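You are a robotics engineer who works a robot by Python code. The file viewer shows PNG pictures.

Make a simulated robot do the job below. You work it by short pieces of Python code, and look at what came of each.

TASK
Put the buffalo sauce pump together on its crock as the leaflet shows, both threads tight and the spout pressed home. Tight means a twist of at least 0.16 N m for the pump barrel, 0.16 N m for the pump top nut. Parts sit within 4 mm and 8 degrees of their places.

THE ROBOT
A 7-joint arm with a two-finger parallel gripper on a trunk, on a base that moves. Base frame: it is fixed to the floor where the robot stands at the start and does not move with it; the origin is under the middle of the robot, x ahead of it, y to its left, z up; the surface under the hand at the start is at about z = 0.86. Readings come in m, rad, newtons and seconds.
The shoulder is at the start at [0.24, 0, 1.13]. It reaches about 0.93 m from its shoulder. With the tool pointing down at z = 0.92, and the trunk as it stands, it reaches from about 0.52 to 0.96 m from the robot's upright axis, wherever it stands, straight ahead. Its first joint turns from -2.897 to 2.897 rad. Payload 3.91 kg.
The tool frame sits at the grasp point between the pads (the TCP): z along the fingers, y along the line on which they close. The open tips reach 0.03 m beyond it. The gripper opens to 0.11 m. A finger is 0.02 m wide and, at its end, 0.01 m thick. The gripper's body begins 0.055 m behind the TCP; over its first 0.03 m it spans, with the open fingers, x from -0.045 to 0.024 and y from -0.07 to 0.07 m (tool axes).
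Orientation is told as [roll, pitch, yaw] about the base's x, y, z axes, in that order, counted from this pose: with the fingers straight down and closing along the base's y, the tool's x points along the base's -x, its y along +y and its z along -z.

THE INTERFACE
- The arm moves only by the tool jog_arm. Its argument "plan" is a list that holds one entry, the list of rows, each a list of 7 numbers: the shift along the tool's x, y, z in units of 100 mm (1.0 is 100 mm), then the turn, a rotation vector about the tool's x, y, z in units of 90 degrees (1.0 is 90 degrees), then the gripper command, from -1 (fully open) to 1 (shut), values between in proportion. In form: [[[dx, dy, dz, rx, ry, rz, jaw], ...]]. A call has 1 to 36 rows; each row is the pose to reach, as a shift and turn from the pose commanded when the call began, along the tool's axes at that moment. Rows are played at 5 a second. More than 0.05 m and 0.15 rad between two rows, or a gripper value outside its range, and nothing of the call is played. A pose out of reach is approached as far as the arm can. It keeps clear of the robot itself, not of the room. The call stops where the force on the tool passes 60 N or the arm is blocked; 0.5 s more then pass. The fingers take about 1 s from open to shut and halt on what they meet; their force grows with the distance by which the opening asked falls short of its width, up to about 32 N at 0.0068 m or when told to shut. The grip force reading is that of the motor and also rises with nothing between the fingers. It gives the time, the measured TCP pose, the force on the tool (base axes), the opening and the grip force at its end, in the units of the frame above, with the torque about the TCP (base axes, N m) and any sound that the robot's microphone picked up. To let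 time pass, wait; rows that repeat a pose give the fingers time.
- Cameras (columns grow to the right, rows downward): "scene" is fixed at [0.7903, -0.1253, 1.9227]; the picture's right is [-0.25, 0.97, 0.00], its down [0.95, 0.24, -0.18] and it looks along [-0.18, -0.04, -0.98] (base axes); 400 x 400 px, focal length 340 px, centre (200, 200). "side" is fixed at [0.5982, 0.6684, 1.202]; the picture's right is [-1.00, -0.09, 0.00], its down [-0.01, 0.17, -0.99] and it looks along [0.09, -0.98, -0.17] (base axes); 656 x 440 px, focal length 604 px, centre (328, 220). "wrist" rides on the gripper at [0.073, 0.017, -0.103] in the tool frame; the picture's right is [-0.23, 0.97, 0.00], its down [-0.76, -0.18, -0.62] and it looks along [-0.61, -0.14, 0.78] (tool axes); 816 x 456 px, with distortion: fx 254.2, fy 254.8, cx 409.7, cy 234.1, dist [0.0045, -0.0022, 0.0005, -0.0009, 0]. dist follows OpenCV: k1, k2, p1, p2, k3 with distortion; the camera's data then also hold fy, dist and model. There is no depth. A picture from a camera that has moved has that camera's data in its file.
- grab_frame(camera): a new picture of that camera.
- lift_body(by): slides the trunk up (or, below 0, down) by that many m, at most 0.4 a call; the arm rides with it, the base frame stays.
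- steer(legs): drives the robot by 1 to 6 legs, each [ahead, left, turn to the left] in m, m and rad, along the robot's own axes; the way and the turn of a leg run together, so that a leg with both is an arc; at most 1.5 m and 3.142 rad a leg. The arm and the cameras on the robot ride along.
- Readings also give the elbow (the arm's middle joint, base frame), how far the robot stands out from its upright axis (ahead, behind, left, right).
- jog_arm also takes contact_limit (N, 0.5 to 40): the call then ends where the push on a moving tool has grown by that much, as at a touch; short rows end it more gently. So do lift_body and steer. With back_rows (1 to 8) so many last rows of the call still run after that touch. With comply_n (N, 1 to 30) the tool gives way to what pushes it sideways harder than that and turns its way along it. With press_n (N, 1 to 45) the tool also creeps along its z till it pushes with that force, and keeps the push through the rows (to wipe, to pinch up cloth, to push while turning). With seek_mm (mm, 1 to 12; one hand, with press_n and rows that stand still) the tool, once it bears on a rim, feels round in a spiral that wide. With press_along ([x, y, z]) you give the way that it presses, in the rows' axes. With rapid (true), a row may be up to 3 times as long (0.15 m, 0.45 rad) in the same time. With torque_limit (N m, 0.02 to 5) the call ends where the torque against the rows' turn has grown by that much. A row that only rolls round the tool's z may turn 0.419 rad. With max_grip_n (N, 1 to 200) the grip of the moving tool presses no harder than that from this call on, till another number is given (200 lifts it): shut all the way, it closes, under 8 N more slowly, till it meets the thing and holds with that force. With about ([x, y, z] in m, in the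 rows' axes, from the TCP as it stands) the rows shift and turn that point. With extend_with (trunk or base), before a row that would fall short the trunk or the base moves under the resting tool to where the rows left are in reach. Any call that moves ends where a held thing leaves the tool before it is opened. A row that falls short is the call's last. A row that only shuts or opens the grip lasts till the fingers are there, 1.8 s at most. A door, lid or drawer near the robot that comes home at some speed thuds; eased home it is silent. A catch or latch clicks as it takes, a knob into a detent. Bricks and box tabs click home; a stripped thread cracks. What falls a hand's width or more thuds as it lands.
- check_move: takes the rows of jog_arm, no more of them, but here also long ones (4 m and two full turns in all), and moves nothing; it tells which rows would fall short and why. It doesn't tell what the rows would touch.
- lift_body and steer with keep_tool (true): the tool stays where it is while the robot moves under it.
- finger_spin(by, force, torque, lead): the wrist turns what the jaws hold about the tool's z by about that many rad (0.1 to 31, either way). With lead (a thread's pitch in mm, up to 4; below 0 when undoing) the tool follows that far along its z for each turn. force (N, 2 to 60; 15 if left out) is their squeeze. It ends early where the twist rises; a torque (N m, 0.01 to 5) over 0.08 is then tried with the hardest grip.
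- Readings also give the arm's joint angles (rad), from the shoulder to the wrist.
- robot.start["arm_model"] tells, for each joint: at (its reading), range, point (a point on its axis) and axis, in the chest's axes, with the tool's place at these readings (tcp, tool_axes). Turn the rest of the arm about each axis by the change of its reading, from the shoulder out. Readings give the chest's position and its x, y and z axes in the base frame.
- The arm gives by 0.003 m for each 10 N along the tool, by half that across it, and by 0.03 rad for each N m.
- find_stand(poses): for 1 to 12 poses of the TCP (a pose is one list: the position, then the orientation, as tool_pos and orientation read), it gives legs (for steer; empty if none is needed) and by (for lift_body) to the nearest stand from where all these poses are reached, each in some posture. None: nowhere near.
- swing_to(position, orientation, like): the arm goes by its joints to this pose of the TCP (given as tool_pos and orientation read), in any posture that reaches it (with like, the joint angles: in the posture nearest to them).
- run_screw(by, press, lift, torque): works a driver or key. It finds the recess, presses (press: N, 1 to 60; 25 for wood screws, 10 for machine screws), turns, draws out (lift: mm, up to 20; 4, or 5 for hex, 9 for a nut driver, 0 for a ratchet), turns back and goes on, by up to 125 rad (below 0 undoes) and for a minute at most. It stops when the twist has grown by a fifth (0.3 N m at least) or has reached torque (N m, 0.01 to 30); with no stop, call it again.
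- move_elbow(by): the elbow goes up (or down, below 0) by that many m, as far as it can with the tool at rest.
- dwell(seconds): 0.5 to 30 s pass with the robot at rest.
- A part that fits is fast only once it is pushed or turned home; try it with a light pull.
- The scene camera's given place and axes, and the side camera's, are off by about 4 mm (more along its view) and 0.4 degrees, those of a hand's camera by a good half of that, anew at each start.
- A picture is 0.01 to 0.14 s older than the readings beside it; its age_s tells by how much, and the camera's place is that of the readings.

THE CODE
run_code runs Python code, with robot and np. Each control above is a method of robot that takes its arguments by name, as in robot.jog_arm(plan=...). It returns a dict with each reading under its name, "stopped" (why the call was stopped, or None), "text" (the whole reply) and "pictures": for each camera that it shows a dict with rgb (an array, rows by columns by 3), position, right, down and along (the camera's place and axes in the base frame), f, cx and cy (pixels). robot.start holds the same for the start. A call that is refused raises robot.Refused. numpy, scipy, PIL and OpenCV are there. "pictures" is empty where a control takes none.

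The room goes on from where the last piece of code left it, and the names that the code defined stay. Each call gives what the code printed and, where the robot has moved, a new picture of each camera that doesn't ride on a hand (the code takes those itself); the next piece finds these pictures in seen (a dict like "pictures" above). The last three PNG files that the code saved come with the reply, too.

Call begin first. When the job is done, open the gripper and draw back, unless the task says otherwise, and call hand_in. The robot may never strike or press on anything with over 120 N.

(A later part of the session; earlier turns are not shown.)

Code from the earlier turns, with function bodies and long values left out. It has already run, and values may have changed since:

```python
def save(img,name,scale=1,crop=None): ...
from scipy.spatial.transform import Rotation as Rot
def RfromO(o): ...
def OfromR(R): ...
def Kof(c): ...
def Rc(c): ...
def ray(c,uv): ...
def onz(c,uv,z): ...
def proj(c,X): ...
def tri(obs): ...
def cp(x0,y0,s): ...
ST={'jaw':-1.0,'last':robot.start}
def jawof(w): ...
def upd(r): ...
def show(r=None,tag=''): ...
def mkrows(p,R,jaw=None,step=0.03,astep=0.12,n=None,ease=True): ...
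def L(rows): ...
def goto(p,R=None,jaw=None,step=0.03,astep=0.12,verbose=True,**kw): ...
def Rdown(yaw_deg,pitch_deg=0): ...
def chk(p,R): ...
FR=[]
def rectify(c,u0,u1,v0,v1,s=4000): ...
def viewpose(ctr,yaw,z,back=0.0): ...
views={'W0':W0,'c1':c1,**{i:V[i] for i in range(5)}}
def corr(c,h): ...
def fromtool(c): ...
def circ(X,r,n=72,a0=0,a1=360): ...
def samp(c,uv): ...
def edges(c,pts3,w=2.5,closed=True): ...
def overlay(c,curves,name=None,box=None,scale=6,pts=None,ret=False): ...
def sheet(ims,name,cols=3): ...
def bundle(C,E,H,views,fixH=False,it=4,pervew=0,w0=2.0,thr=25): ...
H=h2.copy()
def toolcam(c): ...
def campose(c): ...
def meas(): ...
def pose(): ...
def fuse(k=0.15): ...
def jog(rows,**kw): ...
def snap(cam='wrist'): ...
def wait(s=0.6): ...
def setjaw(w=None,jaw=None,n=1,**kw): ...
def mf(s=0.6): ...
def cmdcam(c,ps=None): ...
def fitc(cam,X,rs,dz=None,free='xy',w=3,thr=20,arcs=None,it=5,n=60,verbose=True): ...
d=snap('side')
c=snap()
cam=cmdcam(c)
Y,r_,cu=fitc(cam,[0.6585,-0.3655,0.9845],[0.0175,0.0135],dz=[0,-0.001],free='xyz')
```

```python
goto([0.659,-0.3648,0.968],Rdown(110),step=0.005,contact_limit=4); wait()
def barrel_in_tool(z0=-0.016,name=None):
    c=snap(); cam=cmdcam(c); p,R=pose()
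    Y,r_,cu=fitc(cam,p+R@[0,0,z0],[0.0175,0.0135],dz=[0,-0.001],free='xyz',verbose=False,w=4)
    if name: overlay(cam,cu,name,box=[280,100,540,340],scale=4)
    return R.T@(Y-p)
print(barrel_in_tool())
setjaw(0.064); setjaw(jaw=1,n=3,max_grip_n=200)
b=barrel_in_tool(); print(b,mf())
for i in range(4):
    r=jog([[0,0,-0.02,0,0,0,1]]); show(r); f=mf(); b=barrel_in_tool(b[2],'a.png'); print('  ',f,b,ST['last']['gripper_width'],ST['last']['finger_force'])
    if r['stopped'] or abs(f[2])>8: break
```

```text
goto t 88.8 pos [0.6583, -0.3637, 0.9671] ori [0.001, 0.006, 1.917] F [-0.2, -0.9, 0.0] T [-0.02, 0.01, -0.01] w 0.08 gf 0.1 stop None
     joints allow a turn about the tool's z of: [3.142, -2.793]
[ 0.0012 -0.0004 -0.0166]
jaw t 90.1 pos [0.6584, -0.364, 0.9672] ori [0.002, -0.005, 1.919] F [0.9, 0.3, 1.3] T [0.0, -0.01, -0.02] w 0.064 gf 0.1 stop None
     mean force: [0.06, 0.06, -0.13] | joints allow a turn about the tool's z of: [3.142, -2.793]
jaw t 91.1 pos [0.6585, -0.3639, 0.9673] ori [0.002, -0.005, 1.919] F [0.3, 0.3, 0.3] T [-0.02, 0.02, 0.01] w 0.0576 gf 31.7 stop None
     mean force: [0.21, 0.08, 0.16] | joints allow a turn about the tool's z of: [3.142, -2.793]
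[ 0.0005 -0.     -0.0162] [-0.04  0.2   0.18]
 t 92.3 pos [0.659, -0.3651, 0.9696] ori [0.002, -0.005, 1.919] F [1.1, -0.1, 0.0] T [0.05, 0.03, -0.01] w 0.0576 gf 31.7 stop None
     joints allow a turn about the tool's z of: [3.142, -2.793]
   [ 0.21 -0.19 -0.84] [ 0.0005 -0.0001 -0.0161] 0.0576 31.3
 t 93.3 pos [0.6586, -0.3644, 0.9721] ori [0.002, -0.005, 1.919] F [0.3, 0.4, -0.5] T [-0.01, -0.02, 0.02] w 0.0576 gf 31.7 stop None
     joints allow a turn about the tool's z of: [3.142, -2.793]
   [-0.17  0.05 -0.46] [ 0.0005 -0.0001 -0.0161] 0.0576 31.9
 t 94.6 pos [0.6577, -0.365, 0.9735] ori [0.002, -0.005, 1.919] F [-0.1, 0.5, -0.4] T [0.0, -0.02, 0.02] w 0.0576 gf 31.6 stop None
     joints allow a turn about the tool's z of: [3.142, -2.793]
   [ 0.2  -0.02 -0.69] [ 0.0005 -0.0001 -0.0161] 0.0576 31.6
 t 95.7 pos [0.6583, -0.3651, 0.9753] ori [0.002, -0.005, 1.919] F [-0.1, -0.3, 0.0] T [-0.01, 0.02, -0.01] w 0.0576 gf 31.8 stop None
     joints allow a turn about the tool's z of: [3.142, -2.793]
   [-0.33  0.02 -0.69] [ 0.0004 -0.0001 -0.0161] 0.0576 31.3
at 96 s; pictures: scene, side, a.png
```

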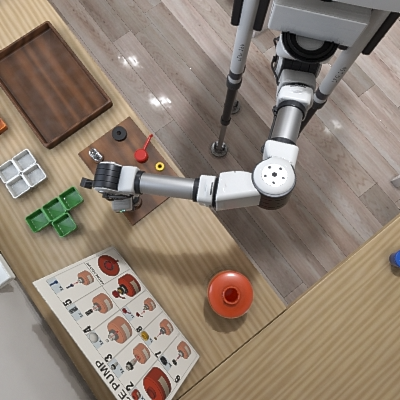

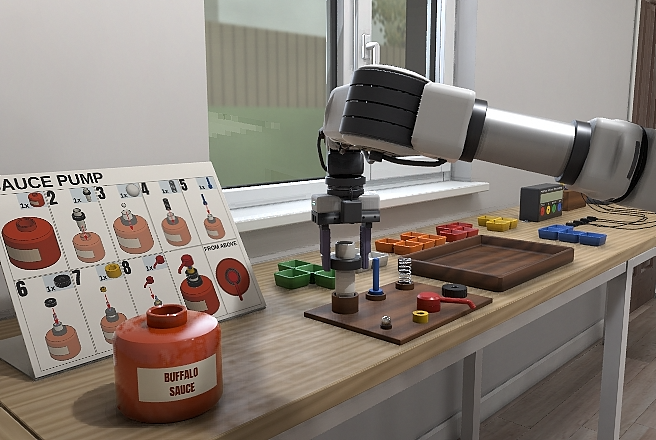

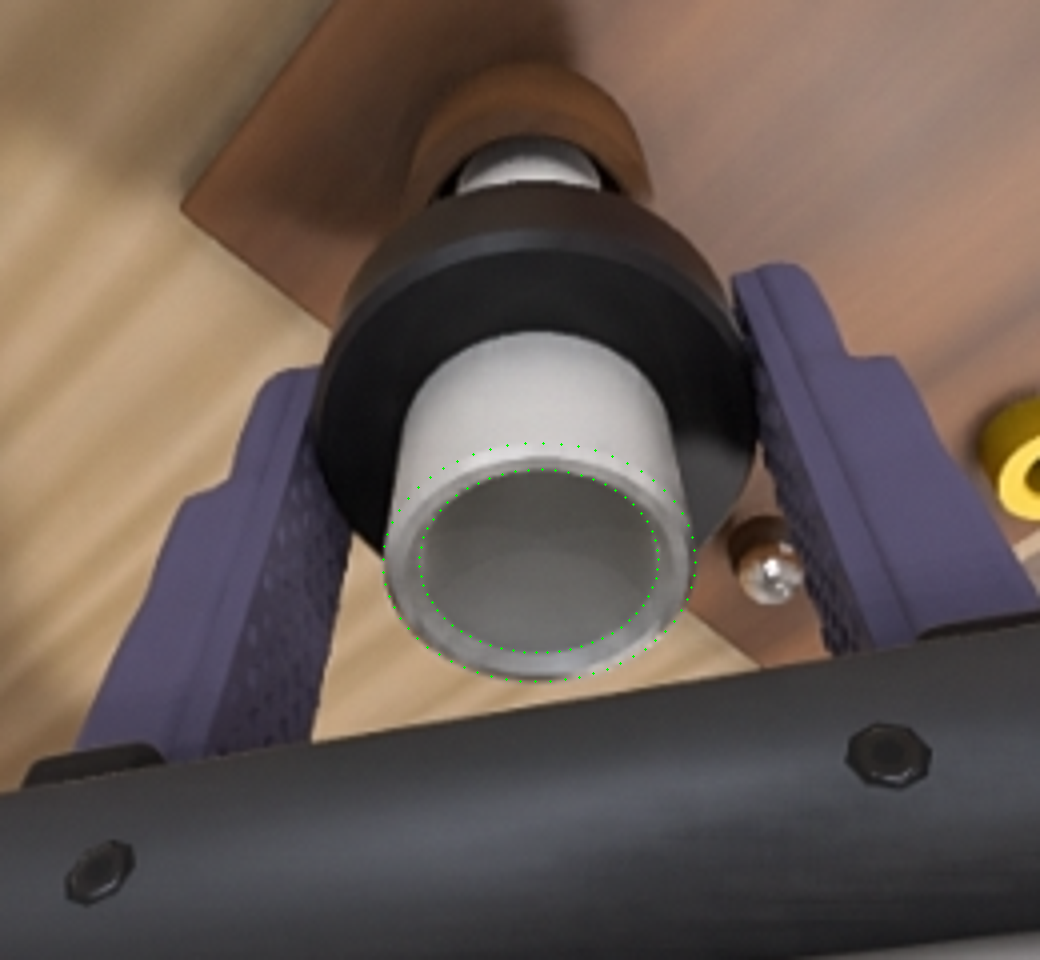

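```python
for i in range(10):
    r=jog([[0,0,-0.02,0,0,0,1],[0,0,-0.04,0,0,0,1]]); f=mf(); b=barrel_in_tool(b[2],'a.png'); print(r['tool_pos'],r['stopped'],f,b,ST['last']['gripper_width'],ST['last']['finger_force'])
    if r['stopped'] or abs(f[2])>4: break
d=snap('side'); save(d['rgb'],'b.png',6,(290,170,410,330))
```

```text
[0.6582, -0.3661, 0.9806] None [-0.1   0.2  -0.66] [ 0.0005 -0.0001 -0.0161] 0.0576 31.8
[0.658, -0.364, 0.984] None [-0.18  0.16 -0.59] [ 0.0006 -0.     -0.0163] 0.0576 31.6
[0.659, -0.3648, 0.9879] None [-0.29 -0.06 -0.63] [ 0.0006 -0.     -0.0163] 0.0576 32.0
[0.658, -0.3649, 0.9908] None [-0.34  0.11 -0.97] [ 0.0006 -0.     -0.0163] 0.0576 32.1
[0.6588, -0.3655, 0.9942] None [ 0.18 -0.15 -0.96] [ 0.0005 -0.     -0.0162] 0.0576 32.0
[0.6585, -0.366, 1.0] None [-0.1   0.15 -1.12] [ 0.0005 -0.     -0.0162] 0.0576 32.1
[0.6599, -0.365, 1.0022] None [ 0.27  0.3  -0.71] [ 0.0006 -0.     -0.0163] 0.0576 31.2
[0.6607, -0.3646, 1.0081] None [ 0.28 -0.39 -0.6 ] [ 0.0006 -0.     -0.0162] 0.0576 32.2
[0.6608, -0.3648, 1.0118] None [-0.06  0.03 -0.47] [ 0.0005 -0.     -0.0162] 0.0576 31.4
[0.6597, -0.3657, 1.0165] None [-0.03 -0.16 -0.72] [ 0.0005  0.     -0.0162] 0.0576 31.5
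at 110 s; pictures: scene, side, a.png, b.png
```

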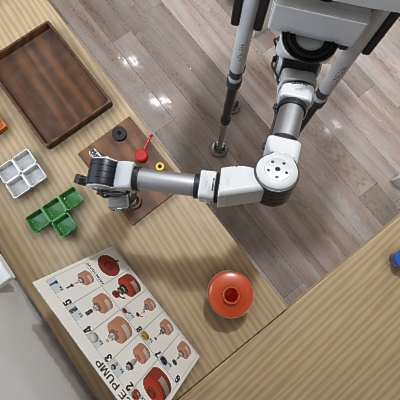

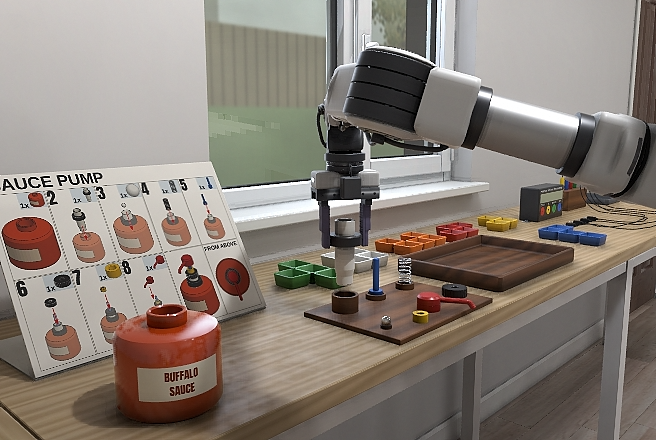

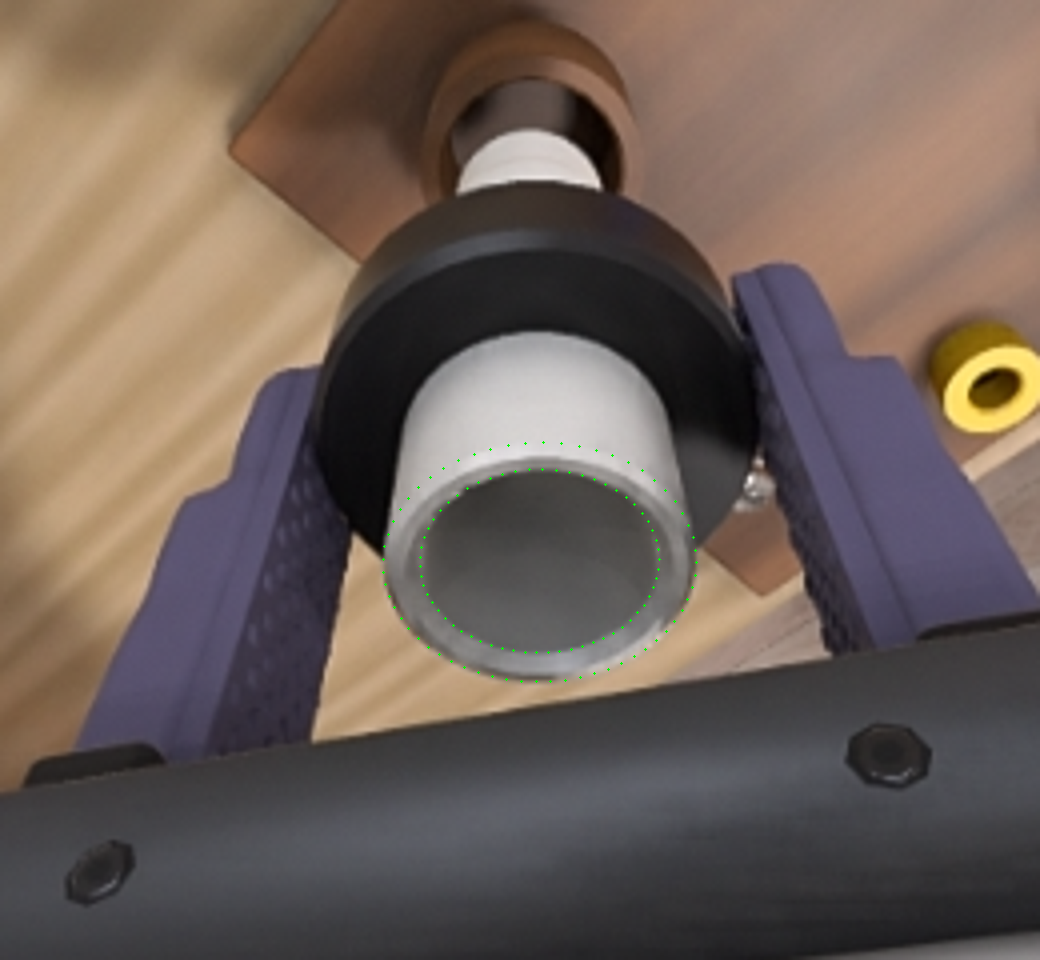

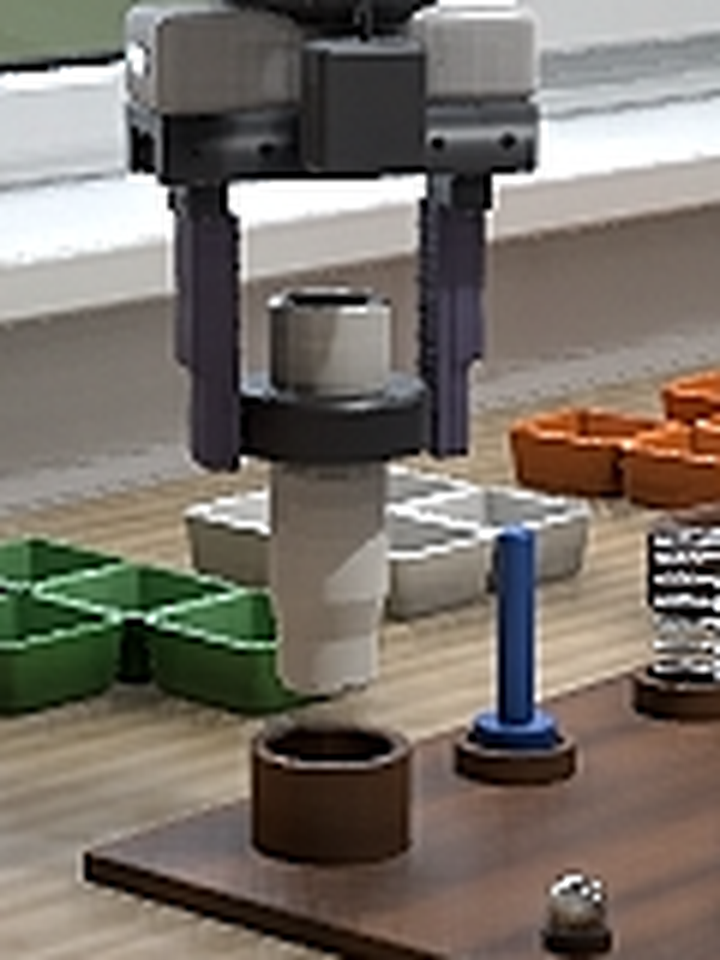

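```python
p0=pose()[0].copy(); print(p0)
goto([p0[0],p0[1],0.970],step=0.004); print(mf(),barrel_in_tool(b[2]))
goto([p0[0],p0[1],0.980],step=0.005,contact_limit=8); print(mf(),barrel_in_tool(b[2]))
goto([p0[0],p0[1],0.970],step=0.004); 
setjaw(jaw=1,n=3,max_grip_n=25); print(mf(),barrel_in_tool(b[2]))
goto([p0[0],p0[1],0.980],step=0.005,contact_limit=8); print(mf(),barrel_in_tool(b[2],'a.png'))
```

```text
[ 0.659  -0.3648  1.016 ]
goto t 112.4 pos [0.6571, -0.3648, 0.9687] ori [0.0, -0.007, 1.918] F [1.0, -0.8, 0.1] T [0.0, 0.04, 0.03] w 0.0576 gf 31.6 stop None
     joints allow a turn about the tool's z of: [3.142, -2.793]
[-0.2   0.07 -0.24] [ 0.0004 -0.0001 -0.016 ]
goto t 114.0 pos [0.6594, -0.365, 0.9792] ori [0.002, -0.005, 1.918] F [0.1, 0.5, -0.9] T [0.08, 0.03, -0.01] w 0.0576 gf 31.4 stop None
     joints allow a turn about the tool's z of: [3.142, -2.793]
[ 0.17 -0.39 -0.63] [ 0.0005 -0.0001 -0.0162]
goto t 115.6 pos [0.6592, -0.3658, 0.9675] ori [0.002, -0.007, 1.918] F [0.0, 0.5, 0.1] T [0.02, 0.0, -0.01] w 0.0576 gf 31.6 stop None
     joints allow a turn about the tool's z of: [3.142, -2.793]
jaw t 116.2 pos [0.6592, -0.3658, 0.9677] ori [0.002, -0.005, 1.918] F [0.9, -0.4, 0.0] T [-0.03, 0.01, -0.02] w 0.0576 gf 31.6 stop None
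     mean force: [-0.2, -0.01, -0.71] | joints allow a turn about the tool's z of: [3.142, -2.793]
[ 0.23 -0.23 -0.58] [ 0.0005 -0.0001 -0.0161]
goto t 117.8 pos [0.659, -0.3654, 0.9797] ori [0.002, -0.005, 1.918] F [0.4, -1.1, -0.3] T [0.01, -0.02, 0.01] w 0.0576 gf 32.4 stop None
     joints allow a turn about the tool's z of: [3.142, -2.793]
[-0.23  0.38 -0.61] [ 0.0005 -0.0001 -0.0161]
at 118 s; pictures: scene, side, a.png
```

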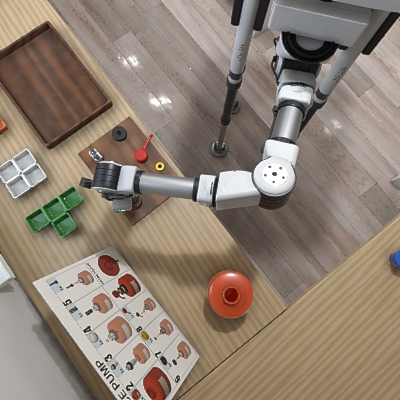

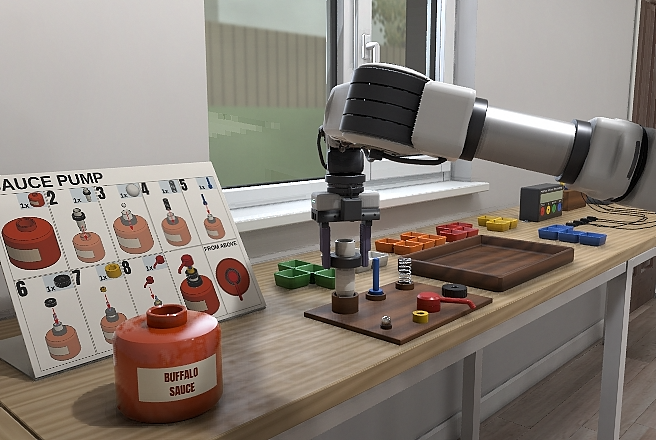

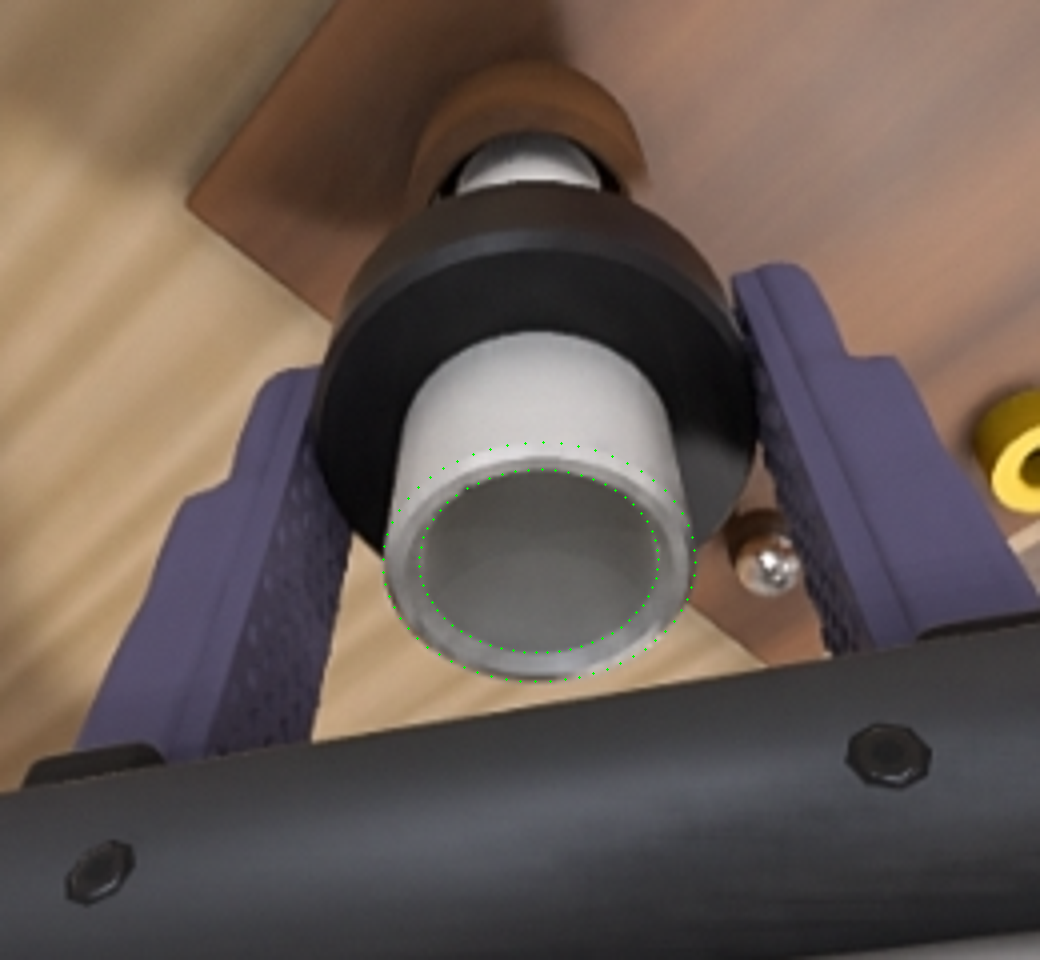

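```python
goto([p0[0],p0[1],1.02],step=0.005,max_grip_n=200)
goto([p0[0],p0[1],1.10],step=0.012); print(barrel_in_tool(b[2]))
r=goto([0.8543,-0.0175,1.10],Rdown(200),step=0.02)
if not r['stopped']:
    goto([0.8543,-0.0175,1.10],Rdown(290)); wait(); fuse(0.7)
    goto([0.8543,-0.0175,1.088],Rdown(290)); wait(); fuse(0.3)
print(barrel_in_tool(b[2]))
c=FR[-1]; print(pose()[0],campose(c)[0],OfromR(campose(c)[1])); save(c['rgb'],'a.png',4,(280,20,540,280))
d=snap('side'); save(d['rgb'],'b.png',5,(90,170,250,370))
```

```text
goto t 120.6 pos [0.659, -0.364, 1.0199] ori [0.0, -0.005, 1.918] F [0.6, -0.4, 0.5] T [-0.03, 0.01, -0.01] w 0.0576 gf 31.6 stop None
     joints allow a turn about the tool's z of: [3.142, -2.793]
goto t 122.3 pos [0.6594, -0.3654, 1.0988] ori [0.002, -0.005, 1.918] F [0.1, 0.3, -0.4] T [-0.01, 0.02, 0.03] w 0.0576 gf 31.8 stop None
     joints allow a turn about the tool's z of: [3.142, -2.793]
[ 0.0006 -0.     -0.0163]
goto t 126.7 pos [0.8553, -0.0186, 1.0989] ori [0.002, 0.002, -2.791] F [-0.6, 0.1, -0.8] T [0.01, 0.02, 0.02] w 0.0576 gf 31.6 stop None
     joints allow a turn about the tool's z of: [3.84, -2.094]
goto t 129.9 pos [0.8541, -0.0187, 1.0992] ori [-0.001, -0.002, -1.223] F [-0.6, 0.8, 0.3] T [0.0, 0.02, 0.03] w 0.0576 gf 32.1 stop None
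     joints allow a turn about the tool's z of: [5.411, -0.524]
goto t 131.1 pos [0.8528, -0.0185, 1.0874] ori [-0.001, -0.002, -1.223] F [0.0, 0.4, -0.9] T [0.03, -0.01, 0.01] w 0.0576 gf 32.0 stop None
     joints allow a turn about the tool's z of: [5.585, -0.524]
[ 0.0001 -0.0002 -0.0156]
[ 0.854  -0.0177  1.0878] [ 0.8533 -0.0189  1.0866] [ 0.0001  0.0003 -1.2237]
at 132 s; pictures: scene, side, a.png, b.png
```

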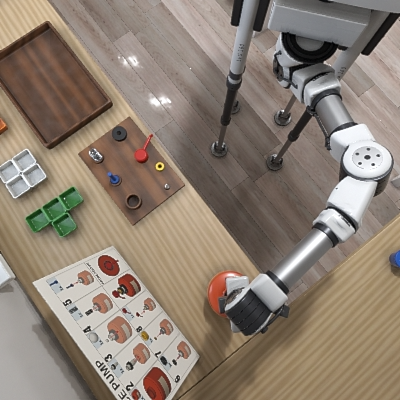

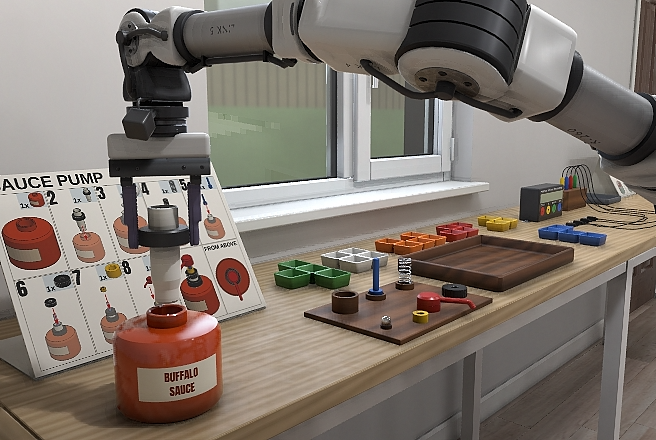

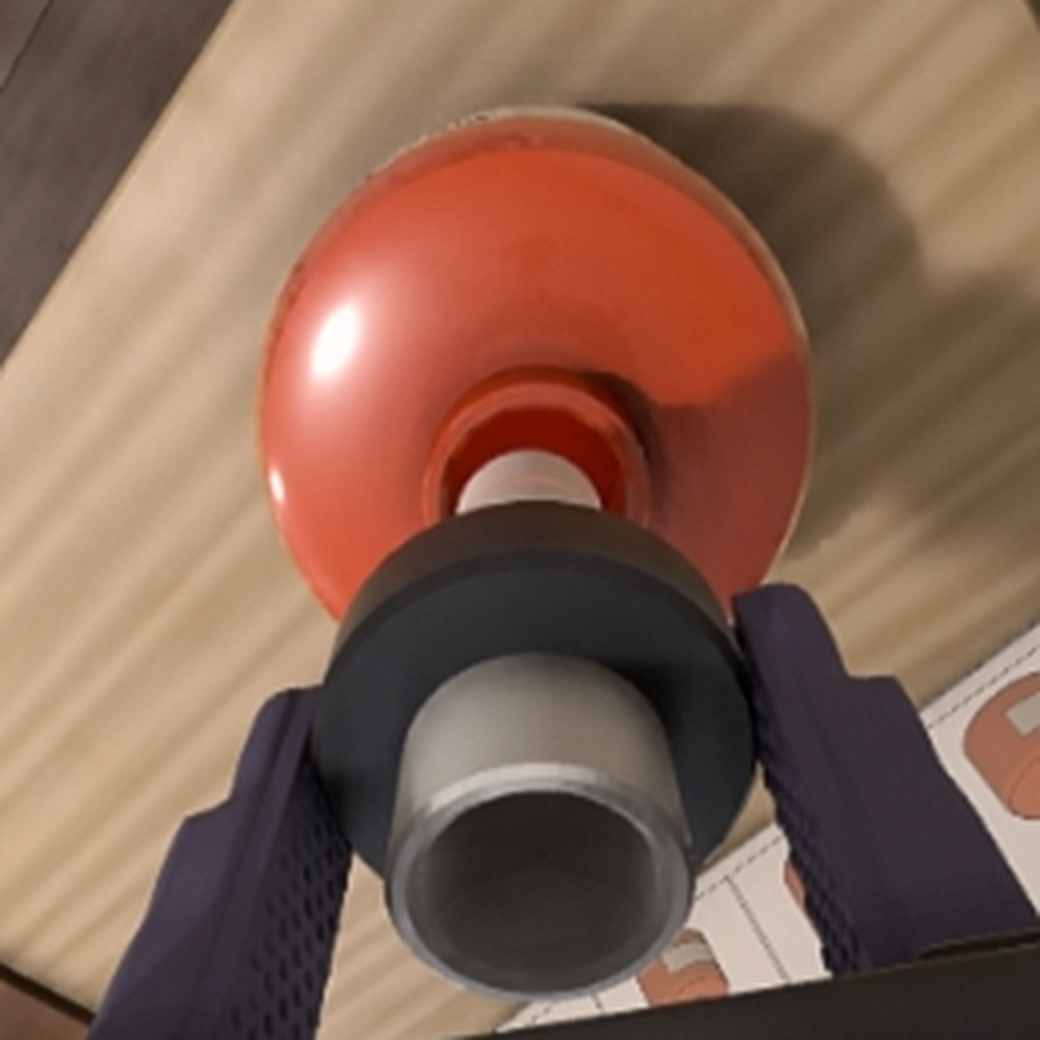

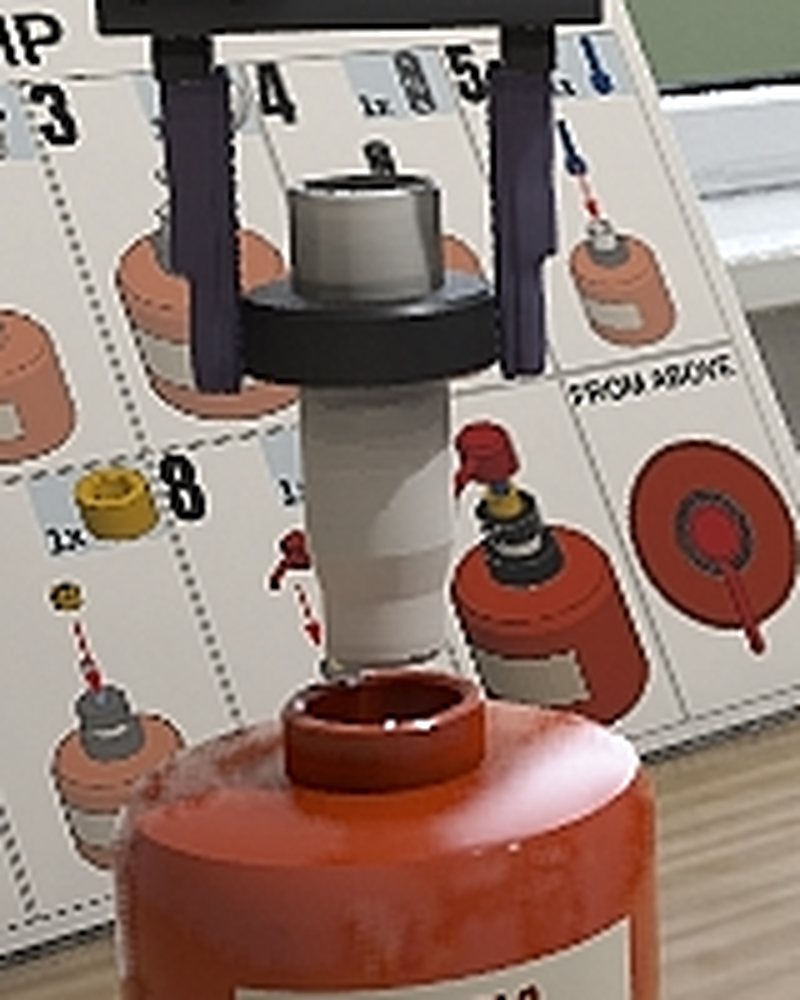

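```python
ims=[]
for v in ['k0','k1','k2','t0','t5']:
    cam=corr(views[v],H); Y,r_,cu=fitc(cam,[0.8543,-0.0175,0.94],[0.066],free='xyr',w=5,thr=15); ims.append(overlay(cam,cu,scale=None))
    fitc(cam,[0.8543,-0.0175,0.976],[0.019],free='xyr',w=4,thr=15)
cam=cmdcam(c); Y,r_,cu=fitc(cam,[0.8543,-0.0175,0.94],[0.066],free='xyr',w=5,thr=15,arcs=[(110-130,110+130)]); 
Y2,r2,cu2=fitc(cam,[0.8543,-0.0175,0.976],[0.019],free='xy',w=4,thr=15,arcs=[(110-100,110+100)])
ims.append(overlay(cam,cu+cu2,scale=None))
sheet(ims,'a.png')
```

```text
fit [ 0.8532 -0.0141  0.94  ] [0.0668] med 0.25 n 57
fit [ 0.8541 -0.017   0.976 ] [0.0196] med 0.25 n 58
fit [ 0.8568 -0.0139  0.94  ] [0.0669] med 0.13 n 52
fit [ 0.8538 -0.016   0.976 ] [0.0193] med 0.36 n 60
fit [ 0.8597 -0.021   0.94  ] [0.0663] med 0.29 n 46
fit [ 0.8564 -0.0189  0.976 ] [0.019] med 0.11 n 51
fit [ 0.8581 -0.0142  0.94  ] [0.0673] med 0.28 n 48
fit [ 0.8551 -0.0171  0.976 ] [0.019] med 0.15 n 56
fit [ 0.8582 -0.0137  0.94  ] [0.0674] med 0.25 n 47
fit [ 0.8551 -0.0164  0.976 ] [0.0191] med 0.16 n 60
fit [ 0.8554 -0.0202  0.94  ] [0.0661] med 0.46 n 55
fit [ 0.8543 -0.0177  0.976 ] [0.019] med 0.36 n 56
at 132 s; pictures: a.png
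```

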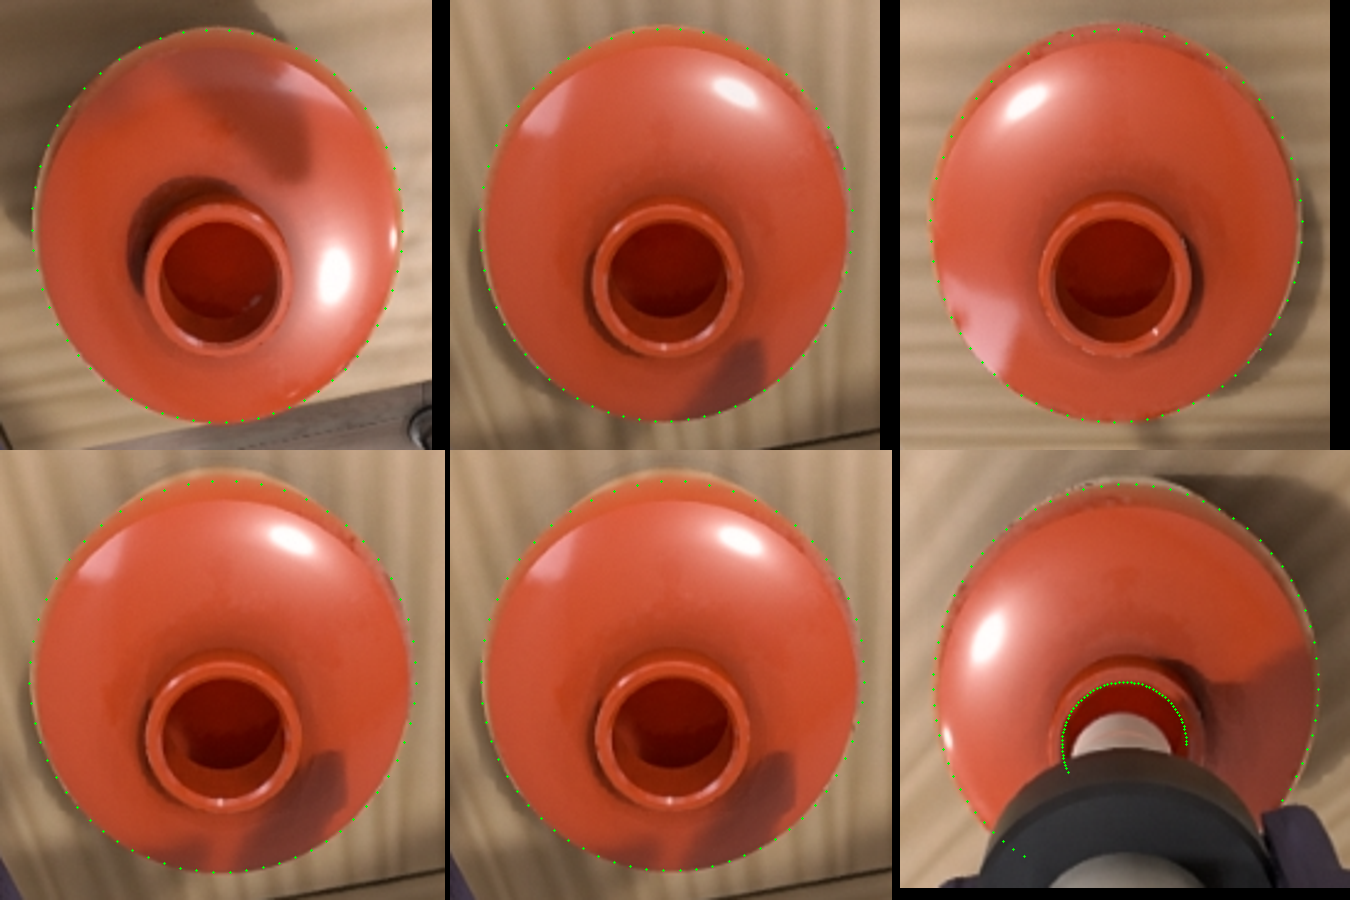

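```python
K=np.array([0.8545,-0.0176])
for z in (1.065,1.04,1.02):
    r=goto([*K,z],Rdown(290),step=0.003,contact_limit=3); print('   mean',mf())
    if r['stopped']: break
c=snap(); save(c['rgb'],'a.png',4,(280,20,540,280))
d=snap('side'); save(d['rgb'],'b.png',6,(90,220,250,370))
```

```text
goto t 133.7 pos [0.8546, -0.0166, 1.0642] ori [-0.001, 0.0, -1.223] F [0.0, -0.4, -1.1] T [-0.02, -0.05, -0.03] w 0.0576 gf 32.1 stop None
     joints allow a turn about the tool's z of: [5.585, -0.524]
   mean [ 0.46  0.02 -0.5 ]
goto t 136.5 pos [0.8545, -0.0174, 1.0393] ori [-0.001, -0.002, -1.223] F [-0.4, 0.4, -0.4] T [-0.01, 0.01, -0.02] w 0.0576 gf 31.9 stop None
     joints allow a turn about the tool's z of: [5.585, -0.524]
   mean [ 0.08  0.01 -0.76]
goto t 138.7 pos [0.8556, -0.0161, 1.0309] ori [0.001, -0.002, -1.223] F [0.6, -1.0, 1.2] T [0.04, 0.0, 0.0] w 0.0576 gf 32.0 stop stopped in row 5: the force on the tool changed by as much as was asked; the commanded pose now lies on the row's line, as far along as the tool got
     joints allow a turn about the tool's z of: [5.585, -0.524] | stopped in row 5: the force on the tool changed by as much as was asked; the commanded pose now lies on the row's line, as far along as the tool got
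   mean [-0.03 -0.21  0.38]
at 139 s; pictures: scene, side, a.png, b.png
```

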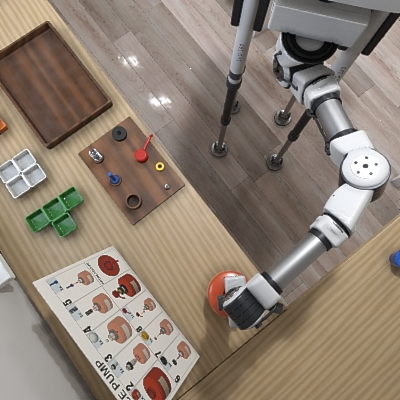

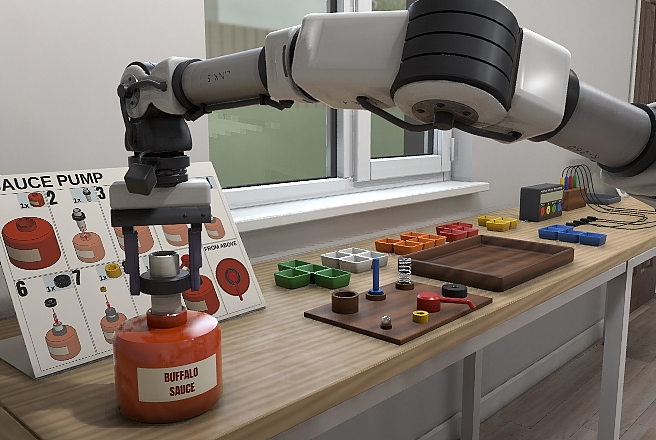

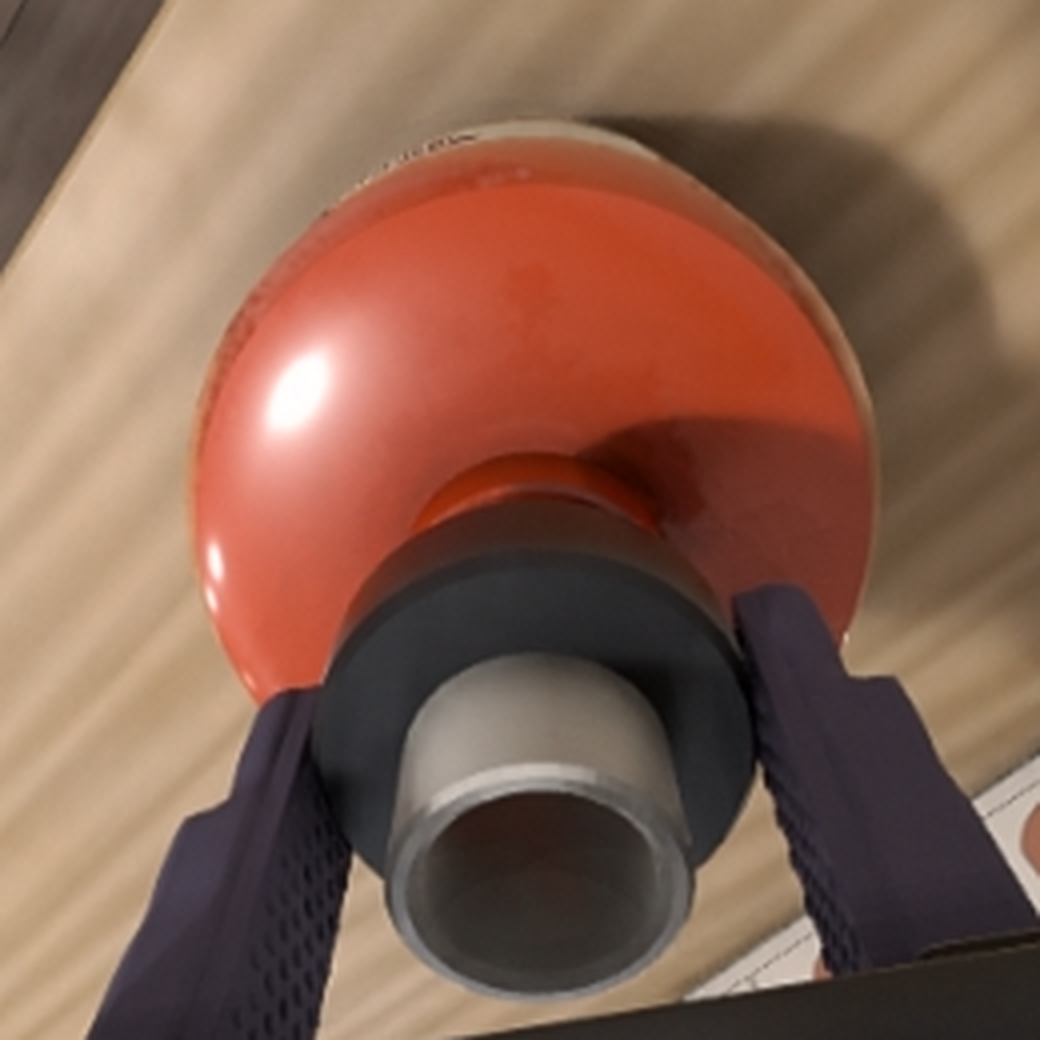

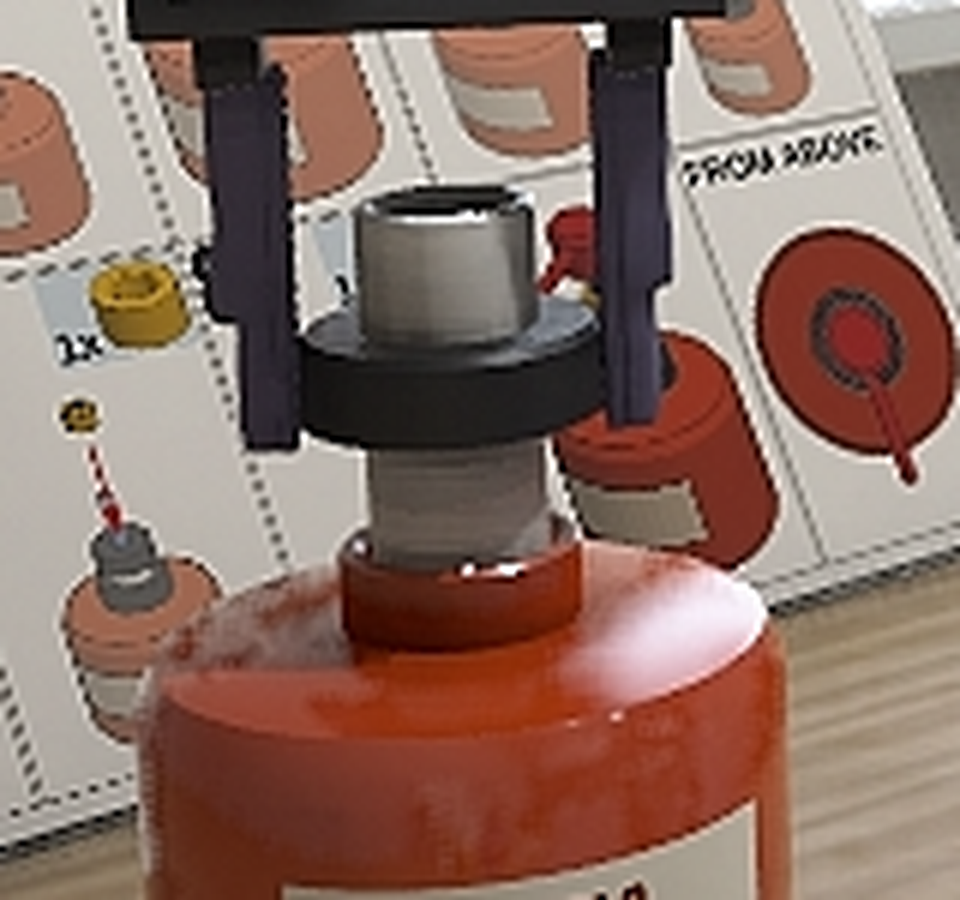

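```python
print(pose()[0],OfromR(pose()[1]))
for i in range(8):
    jog([[0,0,0.005,0,0,0,1]]); f=mf(1.0); print(pose()[0],ST['last']['tool_pos'],f,ST['last']['torque'])
    if f[2]>4.5: break
```

```text
[ 0.8556 -0.0161  1.0309] [ 0.001 -0.002 -1.223]
[ 0.8556 -0.0161  1.0304] [0.8556, -0.0162, 1.0308] [ 0.37 -0.11  0.48] [-0.02, 0.0, 0.02]
[ 0.8556 -0.0161  1.0299] [0.8547, -0.0184, 1.0301] [ 0.05  0.18 -0.64] [0.02, 0.02, 0.01]
[ 0.8556 -0.0161  1.0294] [0.8547, -0.0172, 1.0289] [-0.18 -0.16 -0.48] [0.01, 0.03, 0.02]
[ 0.8556 -0.0161  1.0289] [0.8547, -0.0172, 1.029] [ 0.37  0.02 -0.64] [0.01, 0.0, 0.03]
[ 0.8556 -0.0161  1.0284] [0.8558, -0.0186, 1.0273] [-0.04  0.04 -1.07] [0.03, -0.03, 0.01]
[ 0.8556 -0.0161  1.0279] [0.8551, -0.019, 1.028] [-0.05  0.05 -0.73] [0.01, 0.02, -0.02]
[ 0.8556 -0.0161  1.0274] [0.8543, -0.0173, 1.0263] [-0.1  -0.16 -0.81] [0.05, -0.01, 0.0]
[ 0.8556 -0.0161  1.0269] [0.8543, -0.0173, 1.0263] [-0.06  0.09 -0.68] [0.01, 0.05, 0.02]
at 151 s; pictures: scene, side
```

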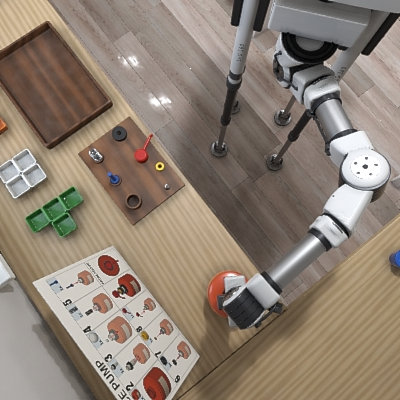

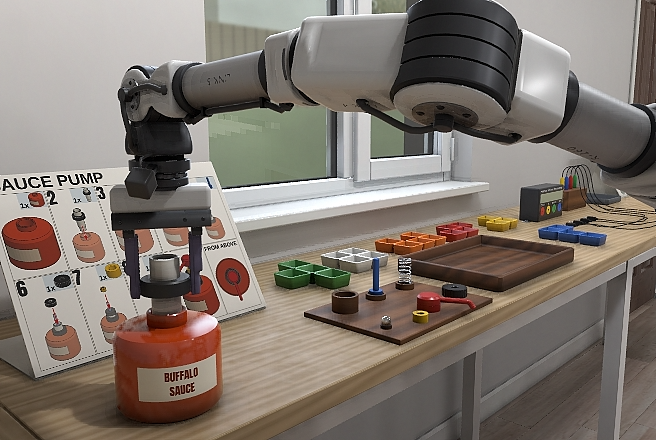

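```python
ST['cmd']=(np.array([*K,1.0265]),Rdown(290))
def jog(rows,**kw):
    r=robot.jog_arm(plan=L(rows),**kw); ST['jaw']=float(rows[-1][6]); upd(r)
    p,R=ST['cmd']; l=np.array(rows[-1],float)
    d=R@l[:3]/10; rv=l[3:6]*np.pi/2
    ST['cmd']=(p+d,R@Rot.from_rotvec(rv).as_matrix())
    pm,Rm=meas(); ep=np.linalg.norm(pm-ST['cmd'][0]); er=Rot.from_matrix(Rm.T@ST['cmd'][1]).magnitude()
    if r['stopped'] and "row's line" in r['stopped'] and np.linalg.norm(rv)<0.02 and np.linalg.norm(d)>1e-4 and 'press_n' not in kw:
        t=np.clip((pm-p)@d/(d@d),0,1); ST['cmd']=(p+t*d,R@Rot.from_rotvec(rv*t).as_matrix())
    elif r['stopped'] or ep>0.006 or er>0.025 or 'press_n' in kw or 'comply_n' in kw:
        if not r['stopped'] and 'press_n' not in kw: print('   resync',round(ep,4),round(er,3))
        ST['cmd']=(pm,Rm)
    return r
def show(r=None,tag=''):
    r=r or ST['last']
    print(tag,'t',r['time'],'pos',r['tool_pos'],'ori',r['orientation'],'F',r['wrist_force'],'T',r['torque'],'w',r['gripper_width'],'gf',r['finger_force'])
    ex=[l for l in r['text'].split('\n') if not any(l.startswith(k) for k in('time:','tool_pos','orientation','wrist_force','torque:','gripper_width','finger_force','joint angles','elbow','trunk travel','robot x','stands out','chest ','joints allow'))]
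    if ex: print('    ',' | '.join(ex))
r=goto([*K,0.992],Rdown(290),step=0.0015,contact_limit=4); print('   mean',mf(1))
c=snap(); save(c['rgb'],'a.png',4,(280,20,540,280))
d=snap('side'); save(d['rgb'],'b.png',6,(90,220,250,370))
```

```text
goto t 155.0 pos [0.8557, -0.0183, 1.0028] ori [0.001, -0.002, -1.223] F [0.3, -0.3, -0.1] T [0.02, -0.05, -0.02] w 0.0576 gf 31.7
     stopped in row 18: the force on the tool changed by as much as was asked; the commanded pose now lies on the row's line, as far along as the tool got
   mean [ 3.08 -1.47  0.18]
at 156 s; pictures: scene, side, a.png, b.png
```

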